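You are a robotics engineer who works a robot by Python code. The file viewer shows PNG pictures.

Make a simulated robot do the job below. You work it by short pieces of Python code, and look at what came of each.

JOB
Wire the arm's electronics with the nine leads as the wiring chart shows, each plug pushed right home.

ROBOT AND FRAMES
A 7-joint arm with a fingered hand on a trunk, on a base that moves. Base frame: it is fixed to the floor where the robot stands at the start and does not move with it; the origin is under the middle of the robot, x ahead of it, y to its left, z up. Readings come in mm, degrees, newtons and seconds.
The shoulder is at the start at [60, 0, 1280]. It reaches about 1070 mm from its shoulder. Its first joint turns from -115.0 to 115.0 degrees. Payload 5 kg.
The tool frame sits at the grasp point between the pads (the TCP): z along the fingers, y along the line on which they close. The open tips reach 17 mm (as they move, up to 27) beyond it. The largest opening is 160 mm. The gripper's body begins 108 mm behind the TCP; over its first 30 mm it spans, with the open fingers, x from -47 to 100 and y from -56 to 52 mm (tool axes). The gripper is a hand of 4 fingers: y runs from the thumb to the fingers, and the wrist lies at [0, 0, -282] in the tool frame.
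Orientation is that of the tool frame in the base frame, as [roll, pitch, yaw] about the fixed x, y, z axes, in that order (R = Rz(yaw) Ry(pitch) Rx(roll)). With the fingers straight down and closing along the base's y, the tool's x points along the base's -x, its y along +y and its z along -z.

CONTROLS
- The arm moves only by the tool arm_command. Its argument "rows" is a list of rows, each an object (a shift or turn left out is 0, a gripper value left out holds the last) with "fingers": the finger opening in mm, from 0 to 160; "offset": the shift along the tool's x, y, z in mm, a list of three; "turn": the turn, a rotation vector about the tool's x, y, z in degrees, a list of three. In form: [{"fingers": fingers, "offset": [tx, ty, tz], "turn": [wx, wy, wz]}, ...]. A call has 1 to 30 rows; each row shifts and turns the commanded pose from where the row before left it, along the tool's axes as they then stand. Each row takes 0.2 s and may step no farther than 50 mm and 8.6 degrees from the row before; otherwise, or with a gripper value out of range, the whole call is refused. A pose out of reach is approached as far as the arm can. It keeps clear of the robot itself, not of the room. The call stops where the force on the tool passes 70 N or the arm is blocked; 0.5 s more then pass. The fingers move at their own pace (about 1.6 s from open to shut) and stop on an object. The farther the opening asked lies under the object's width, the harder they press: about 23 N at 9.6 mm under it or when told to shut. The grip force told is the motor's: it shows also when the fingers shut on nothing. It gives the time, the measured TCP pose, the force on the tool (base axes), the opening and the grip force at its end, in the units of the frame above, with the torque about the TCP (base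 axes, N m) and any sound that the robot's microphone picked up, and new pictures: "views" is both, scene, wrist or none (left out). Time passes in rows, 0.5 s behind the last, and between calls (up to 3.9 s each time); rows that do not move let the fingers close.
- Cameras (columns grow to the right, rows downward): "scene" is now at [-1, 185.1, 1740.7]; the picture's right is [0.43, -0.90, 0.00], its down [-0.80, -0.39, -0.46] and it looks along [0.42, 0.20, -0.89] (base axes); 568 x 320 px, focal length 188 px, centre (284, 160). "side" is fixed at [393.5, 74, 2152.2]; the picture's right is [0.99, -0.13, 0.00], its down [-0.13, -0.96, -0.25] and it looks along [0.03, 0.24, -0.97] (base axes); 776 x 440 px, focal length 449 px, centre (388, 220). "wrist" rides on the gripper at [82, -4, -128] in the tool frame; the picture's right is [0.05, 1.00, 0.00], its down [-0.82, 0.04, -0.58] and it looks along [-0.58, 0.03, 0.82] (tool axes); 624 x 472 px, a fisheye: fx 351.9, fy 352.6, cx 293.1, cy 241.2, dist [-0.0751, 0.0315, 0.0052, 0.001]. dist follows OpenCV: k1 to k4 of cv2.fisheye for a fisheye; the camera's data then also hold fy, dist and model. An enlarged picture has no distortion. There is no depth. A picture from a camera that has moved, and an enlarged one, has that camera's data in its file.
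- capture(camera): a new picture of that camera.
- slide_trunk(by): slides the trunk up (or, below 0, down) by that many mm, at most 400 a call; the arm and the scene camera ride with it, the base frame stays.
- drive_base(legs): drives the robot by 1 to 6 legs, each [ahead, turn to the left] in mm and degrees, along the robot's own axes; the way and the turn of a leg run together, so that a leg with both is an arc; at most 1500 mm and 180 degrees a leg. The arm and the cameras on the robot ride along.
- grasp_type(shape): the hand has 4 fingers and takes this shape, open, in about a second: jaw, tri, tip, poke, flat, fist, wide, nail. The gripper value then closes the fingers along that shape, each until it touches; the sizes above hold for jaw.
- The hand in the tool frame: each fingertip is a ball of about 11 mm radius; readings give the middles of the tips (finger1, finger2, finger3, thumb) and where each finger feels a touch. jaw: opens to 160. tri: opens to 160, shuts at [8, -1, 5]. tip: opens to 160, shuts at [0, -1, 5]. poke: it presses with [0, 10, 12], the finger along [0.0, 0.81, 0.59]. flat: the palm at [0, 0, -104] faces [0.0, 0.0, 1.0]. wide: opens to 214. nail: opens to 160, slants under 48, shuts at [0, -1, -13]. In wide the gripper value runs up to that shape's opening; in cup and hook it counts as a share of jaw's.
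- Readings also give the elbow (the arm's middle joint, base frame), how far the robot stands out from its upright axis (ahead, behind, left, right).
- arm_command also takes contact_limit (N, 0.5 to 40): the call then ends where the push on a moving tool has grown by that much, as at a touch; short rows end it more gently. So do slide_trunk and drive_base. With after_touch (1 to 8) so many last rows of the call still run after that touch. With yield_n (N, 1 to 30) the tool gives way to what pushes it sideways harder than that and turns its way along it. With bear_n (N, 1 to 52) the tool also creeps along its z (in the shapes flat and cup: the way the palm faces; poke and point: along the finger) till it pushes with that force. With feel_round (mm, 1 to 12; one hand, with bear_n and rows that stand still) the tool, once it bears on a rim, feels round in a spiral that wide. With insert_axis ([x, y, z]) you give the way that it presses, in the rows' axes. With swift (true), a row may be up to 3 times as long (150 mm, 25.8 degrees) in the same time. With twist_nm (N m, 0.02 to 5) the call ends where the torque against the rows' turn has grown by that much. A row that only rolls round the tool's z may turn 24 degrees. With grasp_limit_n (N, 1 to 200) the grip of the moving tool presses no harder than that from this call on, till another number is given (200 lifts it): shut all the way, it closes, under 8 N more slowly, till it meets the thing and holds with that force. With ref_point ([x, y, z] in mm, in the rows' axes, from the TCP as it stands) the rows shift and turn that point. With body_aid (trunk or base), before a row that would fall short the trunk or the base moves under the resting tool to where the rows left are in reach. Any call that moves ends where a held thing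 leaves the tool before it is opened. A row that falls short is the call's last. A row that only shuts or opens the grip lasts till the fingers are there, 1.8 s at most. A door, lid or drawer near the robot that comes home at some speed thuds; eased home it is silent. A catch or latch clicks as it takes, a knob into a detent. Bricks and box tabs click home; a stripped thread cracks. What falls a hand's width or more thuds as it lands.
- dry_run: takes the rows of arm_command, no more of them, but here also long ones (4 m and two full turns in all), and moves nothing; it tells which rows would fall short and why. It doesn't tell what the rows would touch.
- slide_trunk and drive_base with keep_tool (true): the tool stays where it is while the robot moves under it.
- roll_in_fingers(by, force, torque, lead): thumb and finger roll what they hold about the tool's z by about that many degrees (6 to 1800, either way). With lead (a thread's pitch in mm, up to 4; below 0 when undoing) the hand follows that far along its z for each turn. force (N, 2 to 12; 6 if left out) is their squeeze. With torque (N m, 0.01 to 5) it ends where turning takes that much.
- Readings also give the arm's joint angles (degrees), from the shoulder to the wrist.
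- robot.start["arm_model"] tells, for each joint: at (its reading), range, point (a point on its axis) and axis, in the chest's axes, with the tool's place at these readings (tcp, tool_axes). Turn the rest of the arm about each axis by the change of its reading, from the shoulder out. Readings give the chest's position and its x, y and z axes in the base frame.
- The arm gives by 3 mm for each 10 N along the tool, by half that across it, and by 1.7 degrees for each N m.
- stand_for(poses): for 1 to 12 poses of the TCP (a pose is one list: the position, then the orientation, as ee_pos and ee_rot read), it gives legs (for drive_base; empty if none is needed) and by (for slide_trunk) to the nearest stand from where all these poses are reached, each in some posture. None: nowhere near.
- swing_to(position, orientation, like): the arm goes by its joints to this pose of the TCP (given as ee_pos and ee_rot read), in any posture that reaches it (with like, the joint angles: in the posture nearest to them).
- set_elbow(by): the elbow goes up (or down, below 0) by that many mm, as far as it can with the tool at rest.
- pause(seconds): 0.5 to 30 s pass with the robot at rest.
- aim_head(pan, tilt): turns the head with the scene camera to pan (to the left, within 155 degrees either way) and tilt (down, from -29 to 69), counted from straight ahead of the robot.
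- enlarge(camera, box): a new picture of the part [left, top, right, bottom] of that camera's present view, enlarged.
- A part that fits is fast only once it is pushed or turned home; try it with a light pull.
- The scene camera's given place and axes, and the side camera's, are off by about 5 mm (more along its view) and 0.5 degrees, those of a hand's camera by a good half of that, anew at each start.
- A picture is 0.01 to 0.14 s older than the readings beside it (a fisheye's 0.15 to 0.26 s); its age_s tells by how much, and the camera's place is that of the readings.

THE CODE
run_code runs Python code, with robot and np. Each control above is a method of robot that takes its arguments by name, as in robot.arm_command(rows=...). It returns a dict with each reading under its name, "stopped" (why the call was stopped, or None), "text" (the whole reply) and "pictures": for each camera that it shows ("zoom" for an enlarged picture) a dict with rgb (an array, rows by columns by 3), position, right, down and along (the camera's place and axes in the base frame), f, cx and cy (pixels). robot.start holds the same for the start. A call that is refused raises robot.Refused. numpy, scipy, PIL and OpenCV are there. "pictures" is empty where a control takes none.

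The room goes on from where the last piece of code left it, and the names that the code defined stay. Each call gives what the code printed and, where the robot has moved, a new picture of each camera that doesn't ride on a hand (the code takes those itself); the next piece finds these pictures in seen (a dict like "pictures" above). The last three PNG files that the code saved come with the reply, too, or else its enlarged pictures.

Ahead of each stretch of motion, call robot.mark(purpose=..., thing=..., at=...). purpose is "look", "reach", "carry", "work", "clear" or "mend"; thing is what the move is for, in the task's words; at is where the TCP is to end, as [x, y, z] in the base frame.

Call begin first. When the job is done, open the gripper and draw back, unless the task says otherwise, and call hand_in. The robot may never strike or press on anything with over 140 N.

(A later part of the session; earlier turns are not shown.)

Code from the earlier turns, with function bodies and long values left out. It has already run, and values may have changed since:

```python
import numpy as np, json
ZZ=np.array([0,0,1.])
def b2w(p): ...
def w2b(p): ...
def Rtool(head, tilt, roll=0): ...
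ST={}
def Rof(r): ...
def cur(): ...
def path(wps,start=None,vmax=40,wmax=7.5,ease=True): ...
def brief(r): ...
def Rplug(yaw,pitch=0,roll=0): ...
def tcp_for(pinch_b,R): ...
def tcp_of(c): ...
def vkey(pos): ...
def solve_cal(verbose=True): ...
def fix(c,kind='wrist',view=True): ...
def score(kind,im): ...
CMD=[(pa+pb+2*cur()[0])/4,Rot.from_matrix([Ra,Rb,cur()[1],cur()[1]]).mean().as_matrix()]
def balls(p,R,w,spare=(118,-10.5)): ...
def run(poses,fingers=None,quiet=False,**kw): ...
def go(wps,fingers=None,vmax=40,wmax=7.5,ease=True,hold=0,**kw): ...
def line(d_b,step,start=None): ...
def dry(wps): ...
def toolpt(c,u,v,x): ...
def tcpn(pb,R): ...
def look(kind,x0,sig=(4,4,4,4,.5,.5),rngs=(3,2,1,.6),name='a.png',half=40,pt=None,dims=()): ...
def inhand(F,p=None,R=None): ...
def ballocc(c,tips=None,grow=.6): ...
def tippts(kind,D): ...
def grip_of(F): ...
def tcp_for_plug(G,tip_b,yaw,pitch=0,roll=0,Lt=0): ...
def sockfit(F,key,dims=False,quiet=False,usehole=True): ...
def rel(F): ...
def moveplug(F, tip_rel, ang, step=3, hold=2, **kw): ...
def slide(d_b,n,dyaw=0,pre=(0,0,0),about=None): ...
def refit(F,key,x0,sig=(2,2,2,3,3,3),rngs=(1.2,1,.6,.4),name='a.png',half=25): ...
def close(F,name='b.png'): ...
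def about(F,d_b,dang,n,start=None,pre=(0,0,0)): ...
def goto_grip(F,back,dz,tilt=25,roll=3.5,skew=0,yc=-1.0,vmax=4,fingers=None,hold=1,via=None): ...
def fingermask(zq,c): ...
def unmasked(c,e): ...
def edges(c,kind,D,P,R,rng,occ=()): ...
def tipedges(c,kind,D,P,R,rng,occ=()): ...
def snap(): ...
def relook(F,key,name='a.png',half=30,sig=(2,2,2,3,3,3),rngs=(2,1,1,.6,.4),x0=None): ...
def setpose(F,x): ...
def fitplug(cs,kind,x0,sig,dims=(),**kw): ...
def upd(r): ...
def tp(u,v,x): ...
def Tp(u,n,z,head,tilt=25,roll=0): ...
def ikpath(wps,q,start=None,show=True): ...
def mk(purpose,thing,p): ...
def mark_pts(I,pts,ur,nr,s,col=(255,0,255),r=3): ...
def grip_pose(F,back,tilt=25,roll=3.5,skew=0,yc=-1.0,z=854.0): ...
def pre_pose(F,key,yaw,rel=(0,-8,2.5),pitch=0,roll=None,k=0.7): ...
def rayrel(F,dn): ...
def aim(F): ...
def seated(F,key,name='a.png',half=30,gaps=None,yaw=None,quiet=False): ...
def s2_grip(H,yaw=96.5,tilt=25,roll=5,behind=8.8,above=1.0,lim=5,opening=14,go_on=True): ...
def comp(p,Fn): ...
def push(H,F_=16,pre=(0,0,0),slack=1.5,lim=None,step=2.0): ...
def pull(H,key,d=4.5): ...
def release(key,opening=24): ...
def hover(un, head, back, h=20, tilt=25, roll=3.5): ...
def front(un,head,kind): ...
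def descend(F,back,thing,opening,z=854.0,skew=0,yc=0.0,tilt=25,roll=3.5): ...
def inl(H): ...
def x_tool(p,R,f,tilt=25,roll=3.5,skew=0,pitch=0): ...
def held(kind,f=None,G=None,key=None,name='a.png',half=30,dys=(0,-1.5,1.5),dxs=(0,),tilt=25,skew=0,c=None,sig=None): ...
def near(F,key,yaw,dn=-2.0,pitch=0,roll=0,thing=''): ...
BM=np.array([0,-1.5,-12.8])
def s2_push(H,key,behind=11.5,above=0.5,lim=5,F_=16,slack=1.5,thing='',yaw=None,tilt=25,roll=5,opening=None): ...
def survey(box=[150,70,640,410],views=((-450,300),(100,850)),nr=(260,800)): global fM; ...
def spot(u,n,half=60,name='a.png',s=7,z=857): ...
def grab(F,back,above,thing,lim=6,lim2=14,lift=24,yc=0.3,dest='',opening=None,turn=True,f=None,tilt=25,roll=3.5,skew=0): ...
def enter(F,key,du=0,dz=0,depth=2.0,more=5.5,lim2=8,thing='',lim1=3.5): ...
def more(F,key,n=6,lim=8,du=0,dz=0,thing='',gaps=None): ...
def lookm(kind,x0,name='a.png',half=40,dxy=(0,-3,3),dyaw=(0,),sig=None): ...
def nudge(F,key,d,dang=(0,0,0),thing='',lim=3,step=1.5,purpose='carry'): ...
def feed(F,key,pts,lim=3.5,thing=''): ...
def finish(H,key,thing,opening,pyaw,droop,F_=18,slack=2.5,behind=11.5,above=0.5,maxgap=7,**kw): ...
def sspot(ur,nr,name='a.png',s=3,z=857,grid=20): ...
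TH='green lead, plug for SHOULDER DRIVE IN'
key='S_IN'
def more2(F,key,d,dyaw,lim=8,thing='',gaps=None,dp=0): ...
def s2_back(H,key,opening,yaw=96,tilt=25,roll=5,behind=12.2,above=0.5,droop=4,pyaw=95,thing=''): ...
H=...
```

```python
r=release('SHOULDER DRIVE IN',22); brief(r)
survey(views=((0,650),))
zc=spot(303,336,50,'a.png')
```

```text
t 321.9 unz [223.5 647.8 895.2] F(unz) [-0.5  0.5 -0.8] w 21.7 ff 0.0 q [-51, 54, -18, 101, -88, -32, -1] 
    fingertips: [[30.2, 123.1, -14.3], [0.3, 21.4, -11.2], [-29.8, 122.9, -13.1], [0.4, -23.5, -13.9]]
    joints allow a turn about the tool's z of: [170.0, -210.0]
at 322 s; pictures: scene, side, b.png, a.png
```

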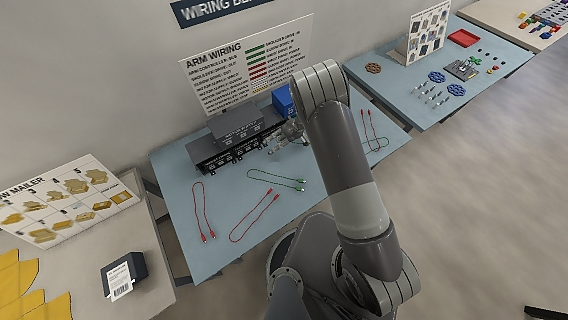

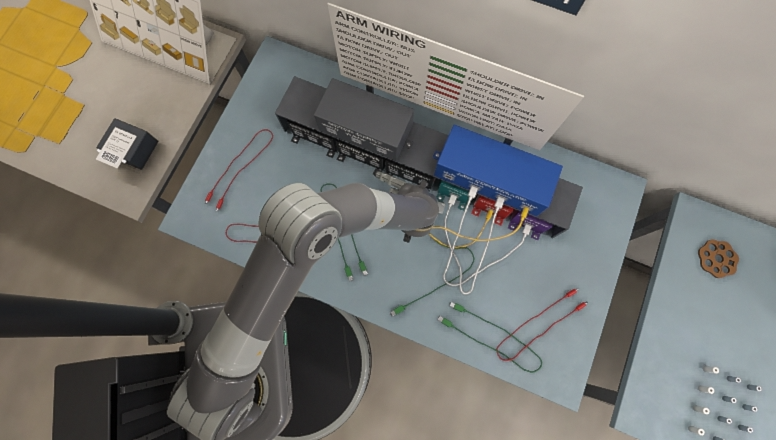

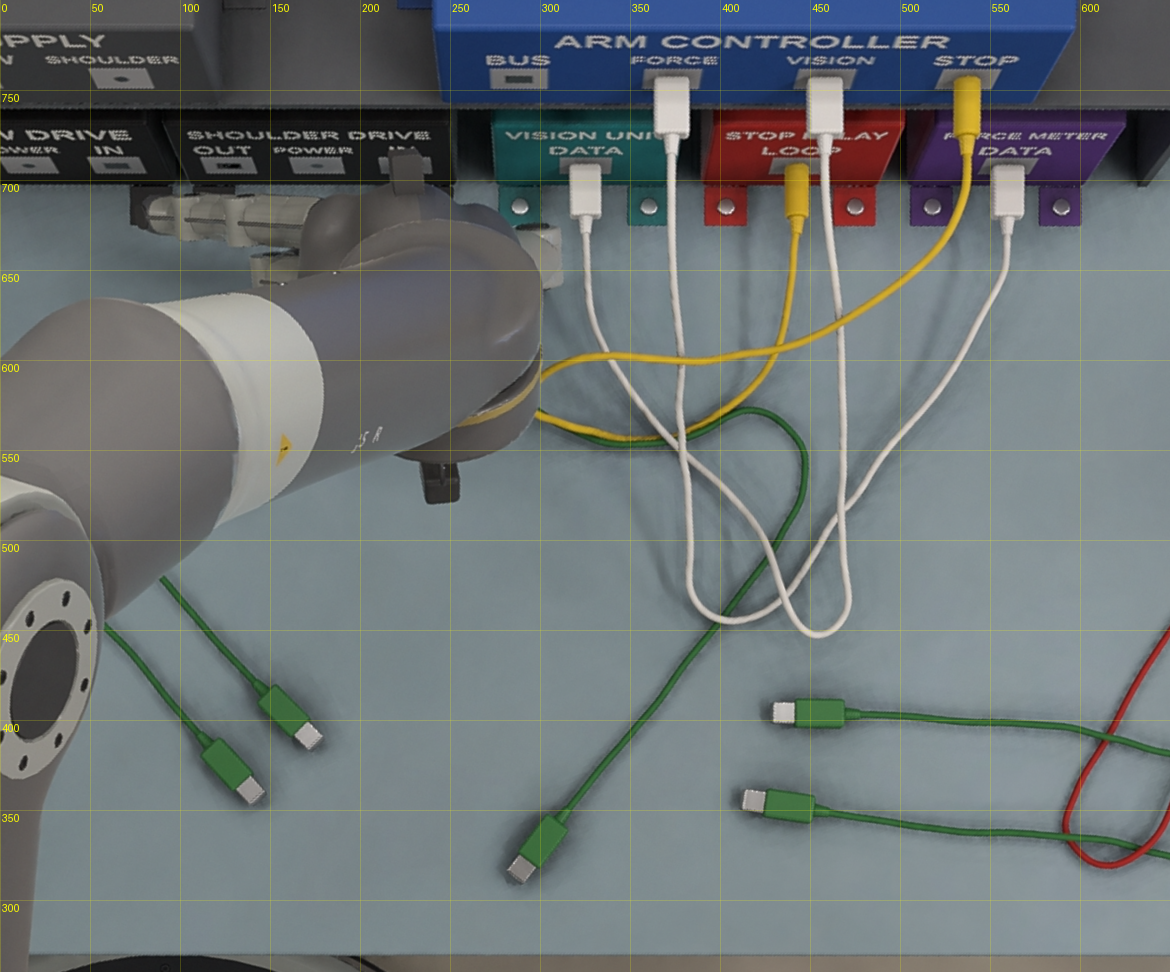

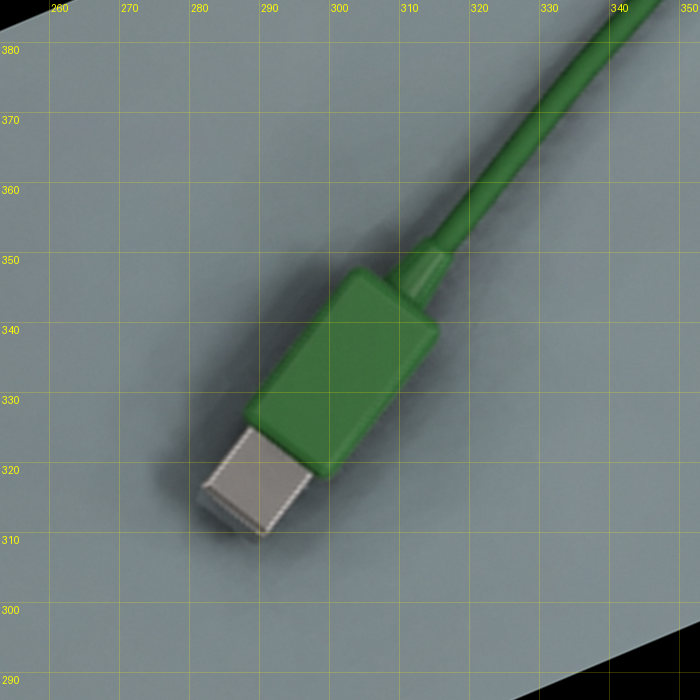

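```python
TH='green lead, plug for ARM CONTROLLER BUS'
un,hd=(301.5,333),233
hv=hover(un,hd,23.5)
w=[Tp(220,600,945,103,25,5),Tp(255,440,965,180,25,4),Tp(306,346,912,hd,25,3.5),hv]
dry(w); mk('reach',TH,hv[0])
r=go(w,fingers=25,vmax=40,hold=2)
F=lookm('G',front(un,hd,'G'))
```

```text
every row is in reach

t 326.8 unz [307.4 343.1 871.8] F(unz) [ 0.2 -0.5  0.3] w 24.3 ff 0.0 q [-41, 58, -24, 104, -142, -59, -91] 
    mean force: [0.23, 0.31, -0.23]
    fingertips: [[30.2, 123.1, -14.3], [1.0, 23.1, -11.5], [-29.8, 122.9, -13.1], [0.0, -24.5, -14.4]]
    joints allow a turn about the tool's z of: [280.0, -90.0]
    err [-1.   0.9 -2.2] [-0.3   0.19  0.07] rows 24 M [ 0.04 -0.02  0.02]
inl 168 x [293.3 319.8 858.2 231.7   0.2  -0.7] tcp [306.2 342.2 874. ] back 25.4 y at grip 2.7
at 327 s; pictures: scene, side, a.png
```

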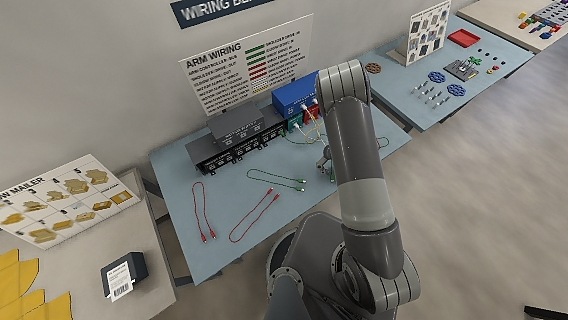

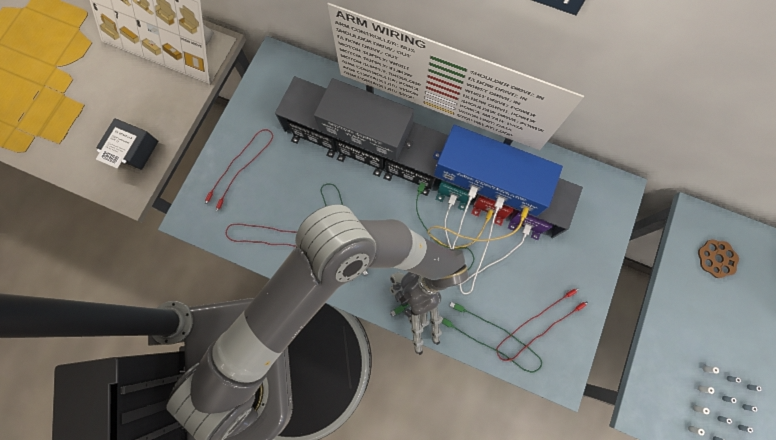

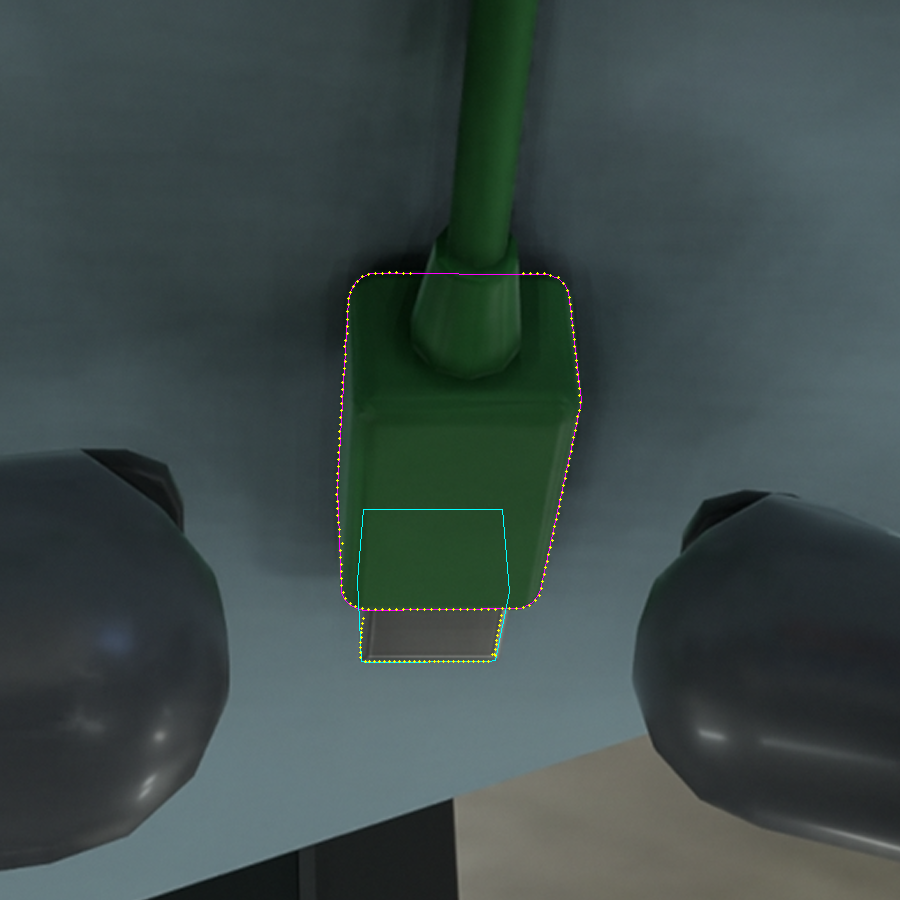

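```python
F=descend(F,24,TH,23,z=857.3)
F=grab(F,24,0.4,TH,lim=6,lim2=14)
```

```text
t 328.2 unz [310.4 338.9 856.9] F(unz) [ 0.1 -0.2  0.2] w 23.3 ff 0.0 q [-40, 60, -23, 102, -141, -58, -91] 
    fingertips: [[30.2, 123.1, -14.3], [-0.4, 22.3, -10.2], [-29.8, 122.9, -13.1], [-0.5, -24.3, -13.7]]
    joints allow a turn about the tool's z of: [280.0, -90.0]
    err [-0.   0.2 -1.5] [-0.29  0.2   0.05] rows 5 M [-0.03 -0.03  0.01]
G fit [293.63 320.11 857.52 231.8    0.07  -0.5 ] sd [0.19 0.25 0.16 0.14 0.2  0.32] n 175 med 0.33
tcp cam [310.4 338.6 857.2] front in tool [-22.7  -1.8  10.3] axis in tool [-0.905 -0.002  0.425]
back 24.9 y at grip -1.8 axis above tcp 0.3
shift [-2.2  0.6 -0.1]
down [309.3 339.8 858. ] [0.4 0.6 0.8] None None
shut 7.7 5.7 [[30.2, 112.2, -5.1], [0.4, 12.5, -11.6], [-29.6, 101.4, 1.2], [0.1, -18.6, -14.0]] [[33.6, 110.7, 2.8], [-1.4, 5.6, -3.9], None, [0.3, -10.0, -2.9]]
t 332.7 unz [310.6 340.5 881.6] F(unz) [ 0.5 -0.8  1.1] w 6.1 ff 14.2 q [-41, 56, -24, 104, -142, -60, -90] 
    fingertips: [[30.1, 95.8, 3.9], [0.3, 12.7, -11.3], [-29.9, 94.7, 4.4], [0.1, -18.6, -14.0]]
    touch: [-, [-2.0, 5.7, -1.9], -, [-1.2, -9.5, -1.5]]
    joints allow a turn about the tool's z of: [280.0, -90.0]
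    err [ 2.3  1.3 -0.7] [-0.21  0.13 -0.03] rows 3 M [-0.01 -0.01  0.03]
inl 89 x [ 290.7  321.4  880.1 -129.     0.6    0.7] Lc 11.0 front in tool [-22.   -2.   11.2] axis in tool [-0.91  -0.015  0.415]
at 333 s; pictures: scene, side, a.png
```

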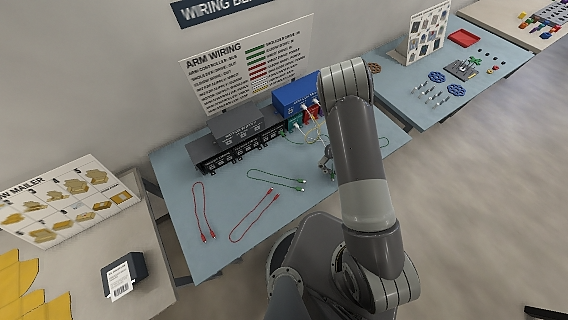

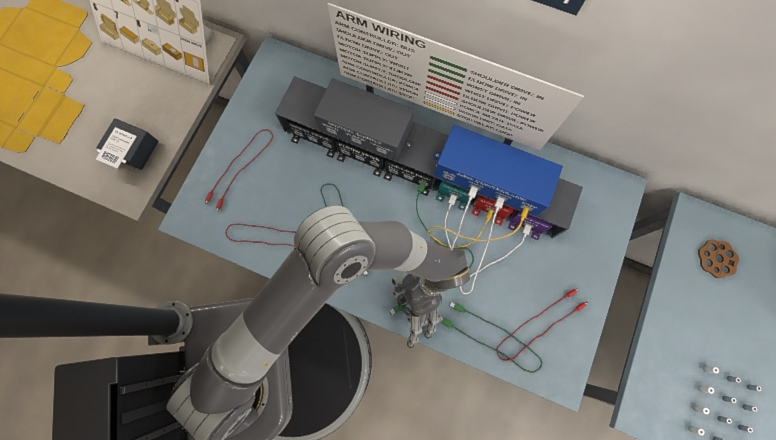

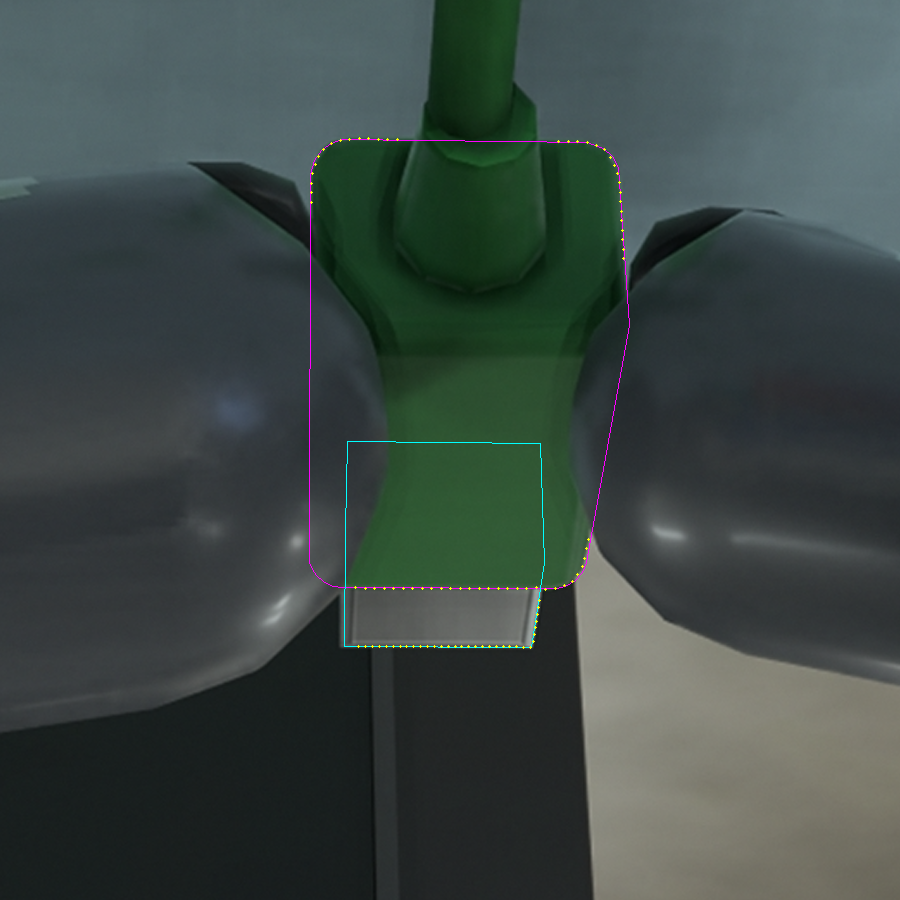

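```python
key='BUS'
t,Rt=pre_pose(F,key,95,(2.0,-10,5),roll=0,k=0.3); tb=w2b(t); print(tb.round(1))
w=[Tp(270,380,920,200,25,3.5),Tp(245,480,980,138,25,3.5),(t+b2w([-8,-45,6]),Rt),(t,Rt)]
dry(w); G=grip_of(F)
mk('carry',TH,t)
r=go(w,fingers=0,vmax=30,wmax=7,hold=3)
F=held('G',G=G,key=key,dys=(0,1,-1)); close(F)
```

```text
[ 293.4  650.9 1017.8]
every row is in reach

t 338.0 unz [ 293.3  651.7 1014.9] F(unz) [ 0.  -0.4  0.1] w 5.9 ff 13.8 q [-52, 45, -27, 98, -104, -43, 19] 
    mean force: [0.04, 0.07, -0.13]
    fingertips: [[30.5, 95.2, 5.5], [0.3, 12.7, -11.3], [-29.9, 94.7, 4.4], [0.1, -18.6, -14.0]]
    touch: [-, [-1.5, 5.9, -2.1], -, [-2.5, -9.8, -1.6]]
    joints allow a turn about the tool's z of: [150.0, -220.0]
    err [-0.1  0.8 -2.9] [-0.1  -0.08  0.28] rows 26 M [ 0.04 -0.07  0.  ]
inl 88 x [ 294.2  676.6 1013.9   94.6    0.7   -1.1] Lc 11.1 front in tool [-22.2  -2.5  11.2] axis in tool [-0.916 -0.026  0.4  ]
socket BUS [ 291.09  696.62 1011.65   13.1     9.1 ] d [ 1.07 -1.22  0.36] n 55 med 0.26
tip-socket [ 2.17 -8.11  2.36] axis at mouth [1.51 2.46] body gap 20.07 ang [94.6  0.7 -1.1]
finger3 gap to face 15.2
sight error u,z [ 0.97 -2.06] tip n -8.1
at 338 s; pictures: scene, side, a.png, b.png
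```

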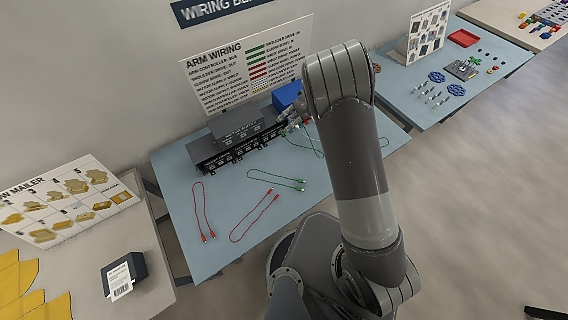

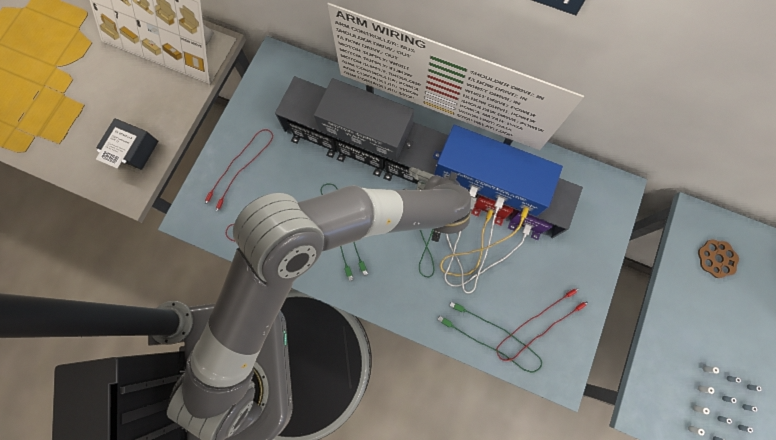

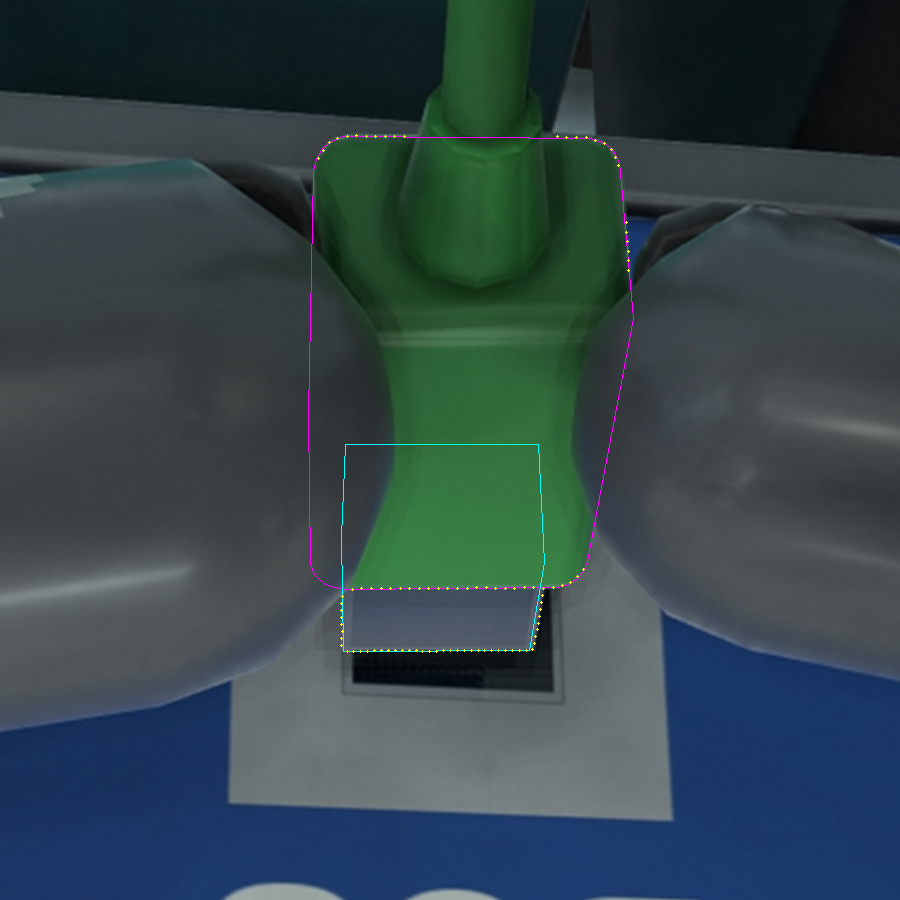

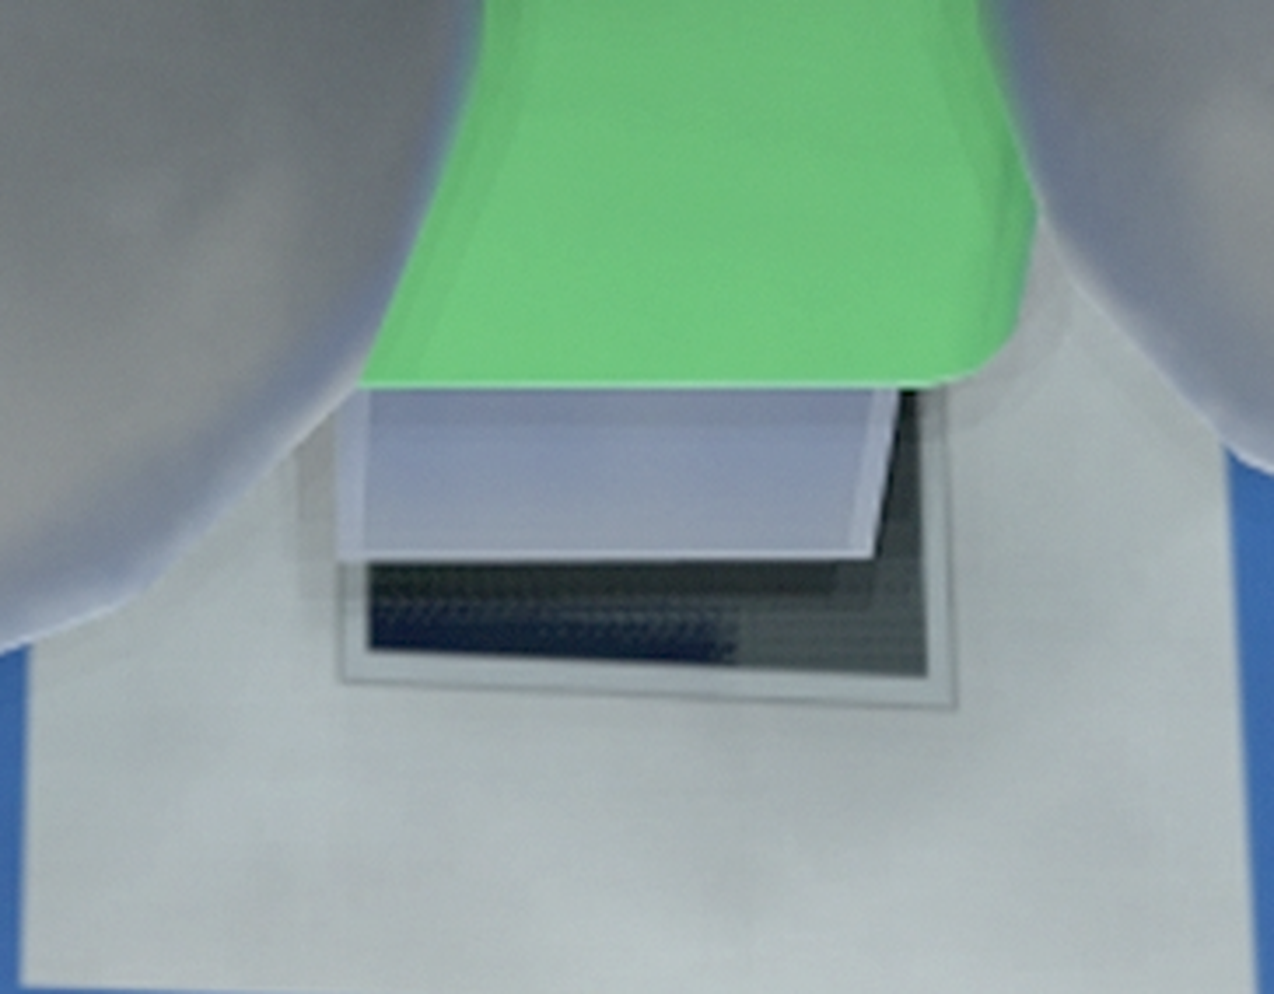

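```python
def near(F,key,yaw,dn=-2.0,pitch=0,roll=0,thing='',dz=0,du=0):
    tr=rayrel(F,dn-.5)+[du,.5,dz]; mk('carry',thing or 'plug to '+key,CMD[0]+b2w(F['S']+tr)-F['P']-F['R'][:,0]*F['D']['Lt']); G=grip_of(F)
    r=moveplug(F,tr,[yaw,pitch,roll if F['kind'] in'GW' else F['x'][5]],step=3,hold=2,fingers=0,contact_limit=3)
    F=held(F['kind'],G=G,key=key,dys=(0,)); close(F); return F
F=near(F,key,95,dn=-3,thing=TH,dz=-1.0)
```

```text
t 339.0 unz [ 291.6  655.9 1013.4] F(unz) [-0.5 -0.2 -0.6] w 5.9 ff 14.1 q [-52, 46, -27, 96, -106, -45, 22] 
    mean force: [0.05, 0.07, -0.13]
    fingertips: [[30.5, 95.2, 5.5], [0.3, 12.7, -11.3], [-29.9, 94.7, 4.4], [0.1, -18.6, -14.0]]
    touch: [-, [-1.9, 6.3, -1.9], -, [-1.4, -9.7, -2.8]]
    joints allow a turn about the tool's z of: [150.0, -220.0]
    err [-0.4 -0.1 -3.3] [-0.22 -0.02  0.34] rows 4 M [0.01 0.01 0.01]
inl 86 x [ 291.6  682.2 1011.8   95.    -0.2    0.2] Lc 11.2 front in tool [-22.1  -2.5  11.2] axis in tool [-0.916 -0.027  0.401]
socket BUS [ 291.45  696.7  1011.42   13.1     9.1 ] d [ 1.44 -1.14  0.13] n 50 med 0.22
tip-socket [-0.87 -2.55  0.35] axis at mouth [-1.09  0.34] body gap 14.51 ang [95.  -0.2  0.2]
finger3 gap to face 10.1
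sight error u,z [-1.28 -1.29] tip n -2.6
at 339 s; pictures: scene, side, a.png, b.png
```

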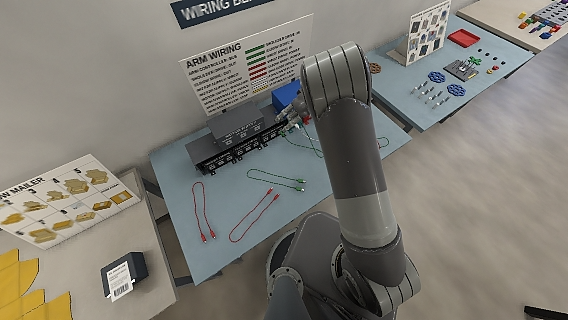

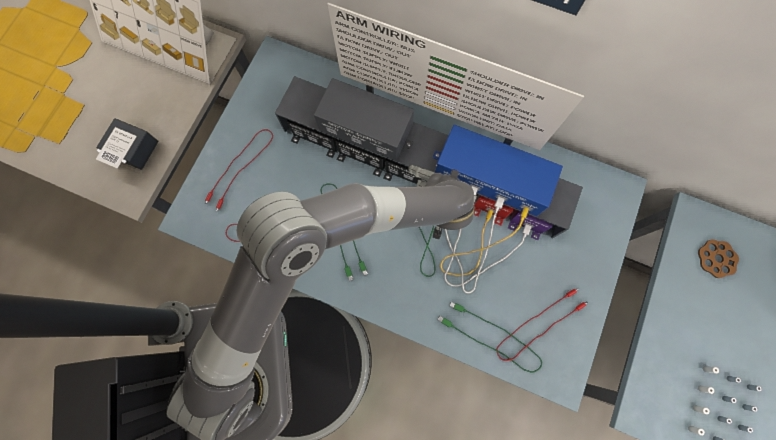

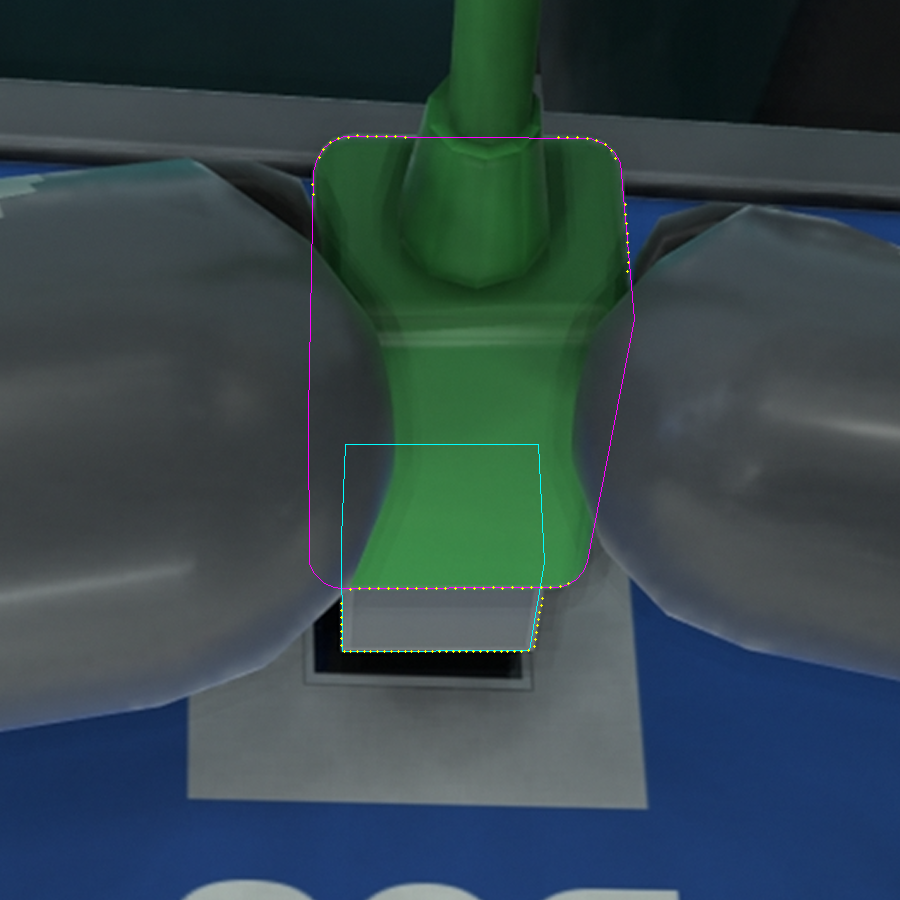

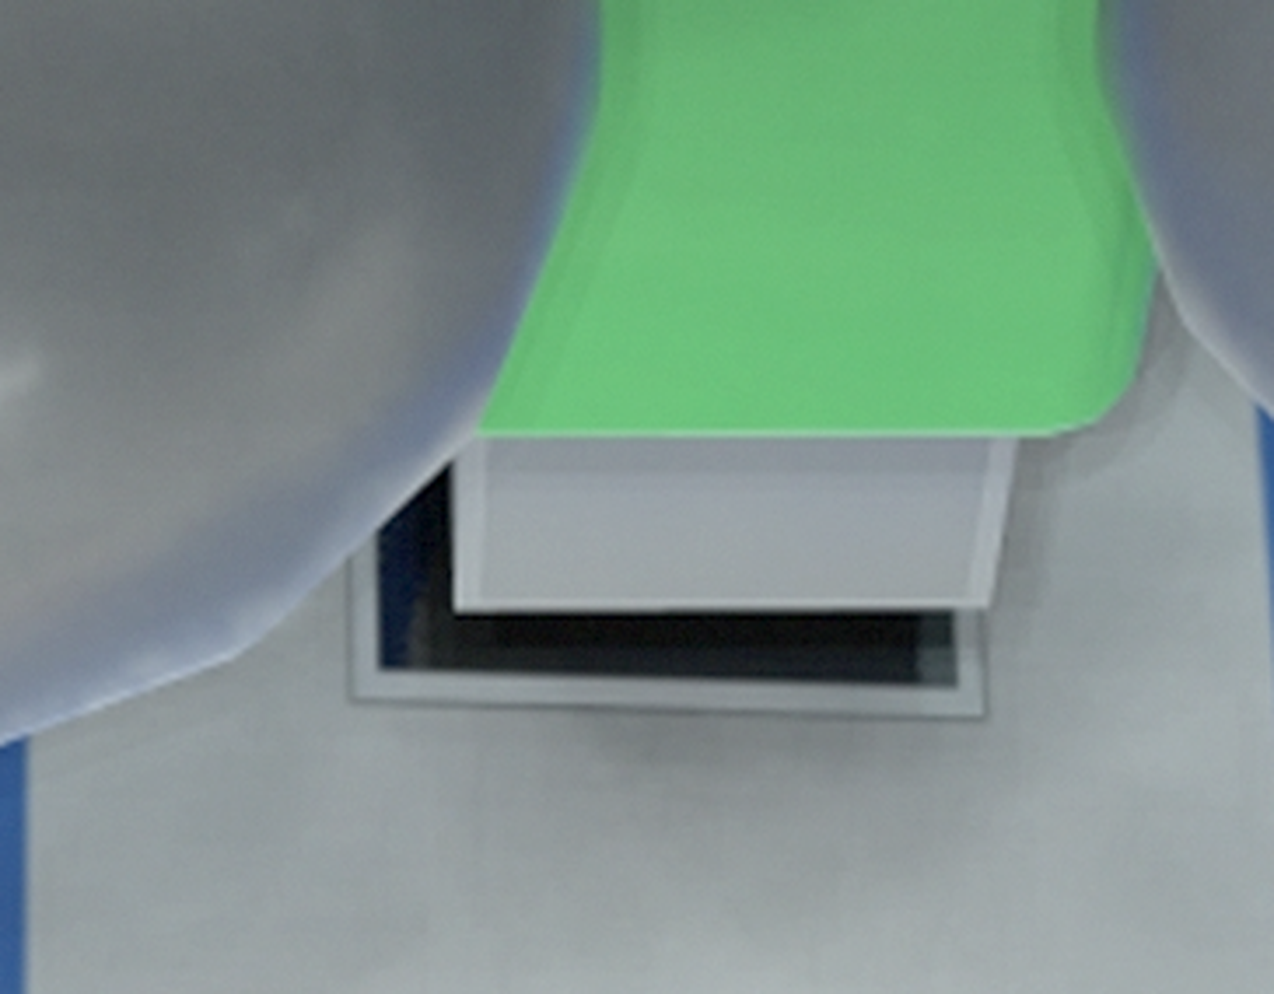

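```python
F=feed(F,key,[(1.0,0.2,-0.2),(1.2,1.2,-0.3),(1.2,2.5,-0.3),(1.1,3.8,-0.3),(1.1,5.1,-0.3),(1.0,6.4,-0.3)],lim=3.5,thing=TH)
```

```text
t 340.6 unz [ 292.1  661.7 1013.4] F(unz) [-0.5 -3.2 -0.4] w 5.9 ff 13.8 q [-52, 47, -27, 94, -106, -46, 24] 
    fingertips: [[30.5, 95.2, 5.5], [0.3, 12.7, -11.3], [-29.9, 94.7, 4.4], [0.1, -18.6, -14.0]]
    touch: [-, [-1.9, 5.9, -2.1], -, [-1.3, -9.8, -2.5]]
    joints allow a turn about the tool's z of: [150.0, -220.0]
    err [-0.9 -0.7 -3. ] [-0.42  0.05  0.48] rows 7 M [-0.01 -0.01  0.02]
inl 75 x [ 291.6  687.2 1012.7   96.    -2.7    0.9] Lc 10.8 front in tool [-20.7  -2.2  10.6] axis in tool [-0.897 -0.013  0.441]
socket BUS [ 290.48  697.89 1012.09   13.1     9.1 ] d [0.46 0.05 0.8 ] n 33 med 0.1
tip-socket [-0.1   1.2   0.06] axis at mouth [0.02 0.12] body gap 10.72 ang [96.  -2.7  0.9]
finger3 gap to face 4.7
sight error u,z [0.06 0.48] tip n 1.2
at 341 s; pictures: scene, side, a.png, b.png
```

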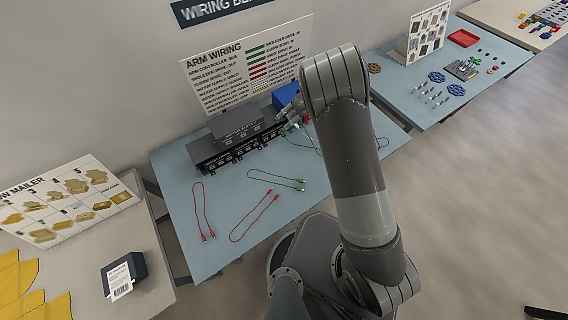

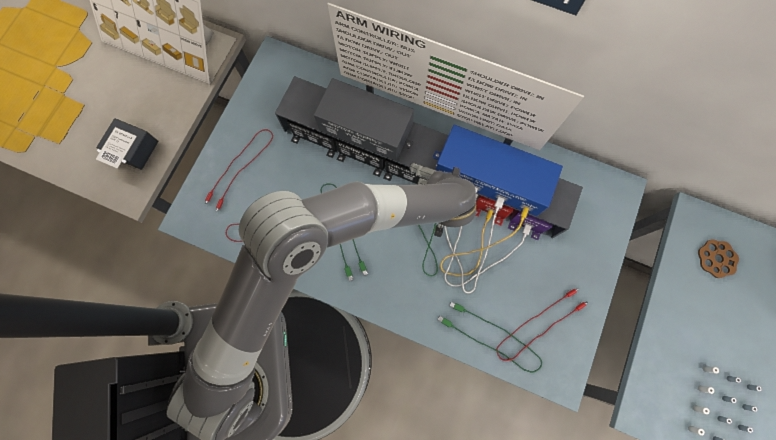

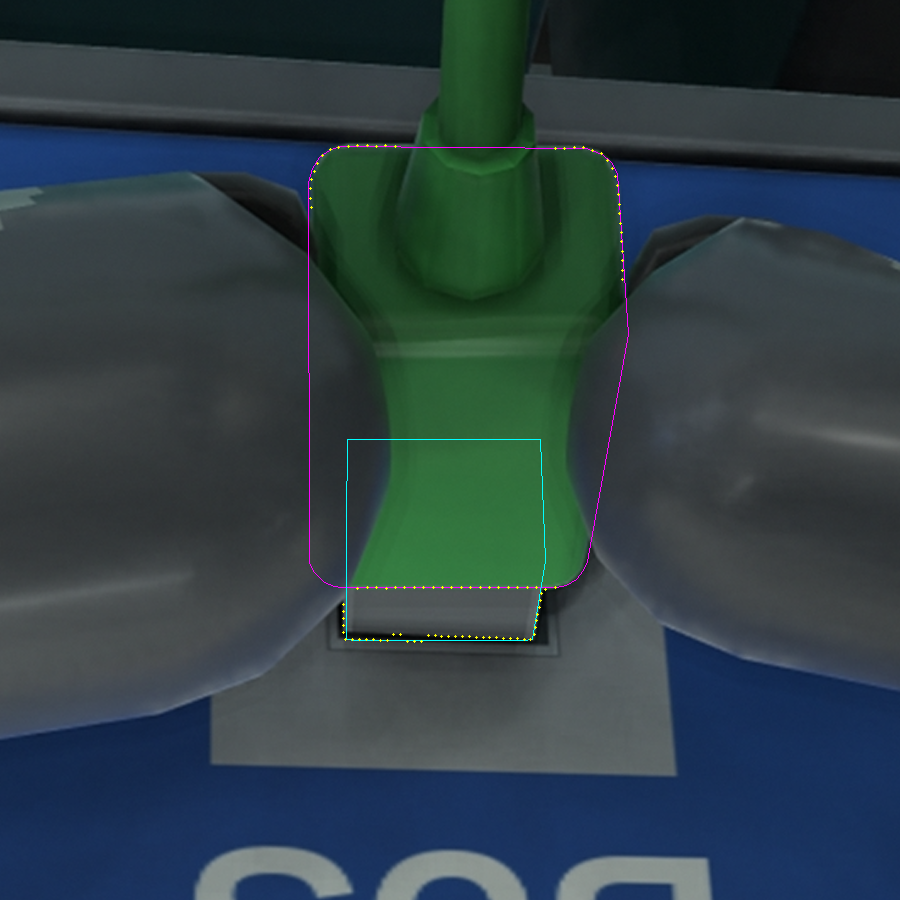

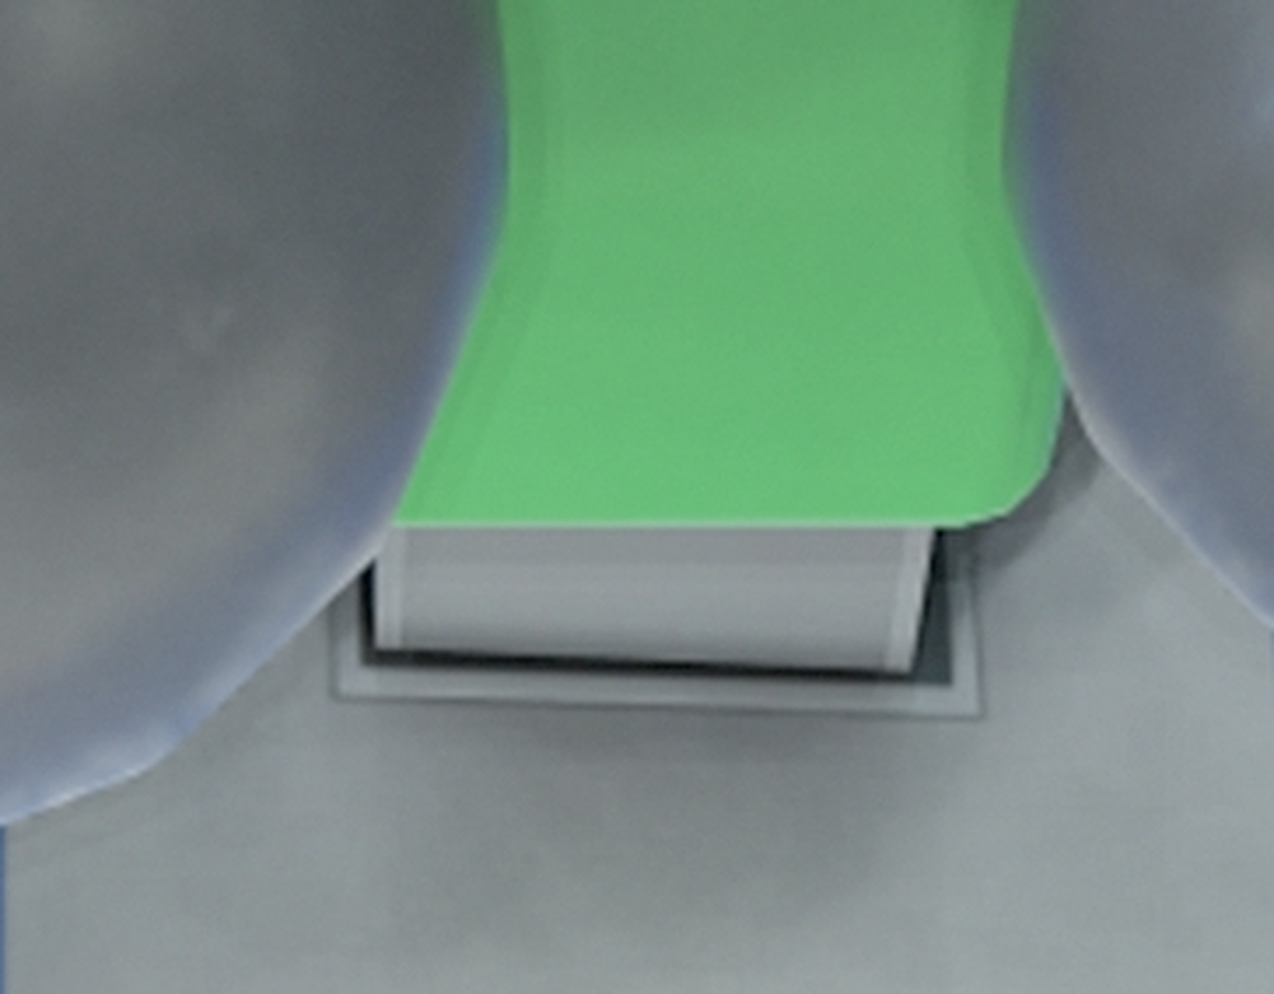

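```python
H=more2(F,key,(0.6,6.5,0.0),0.7,lim=6,thing=TH,gaps=(3,5,7,9))
```

```text
t 342.1 unz [ 293.1  666.6 1014.3] F(unz) [-1.5 -7.6  0. ] w 6.1 ff 14.2 q [-52, 47, -27, 93, -106, -47, 24] 
    fingertips: [[30.5, 95.2, 5.5], [0.3, 12.7, -11.3], [-29.9, 94.7, 4.4], [-0.6, -18.5, -14.8]]
    touch: [-, [-2.1, 6.4, -1.3], -, [1.2, -9.4, -1.8]]
    joints allow a turn about the tool's z of: [150.0, -220.0]
    err [-1.  -2.4 -2.1] [-0.61 -0.06  0.34] rows 6 M [ 0.02 -0.03  0.02]
inliers 50 front in tool [-21.6  -1.8  12. ] rear in tool [ 3.8 -1.7  0.1]
tip-socket [-0.71  5.72 -0.11] axis at mouth [0.01 0.09] body gap 6.18 ang [97.2 -1.9  0.8]
finger3 gap to face 2.8
at 342 s; pictures: scene, side, a.png, b.png
```

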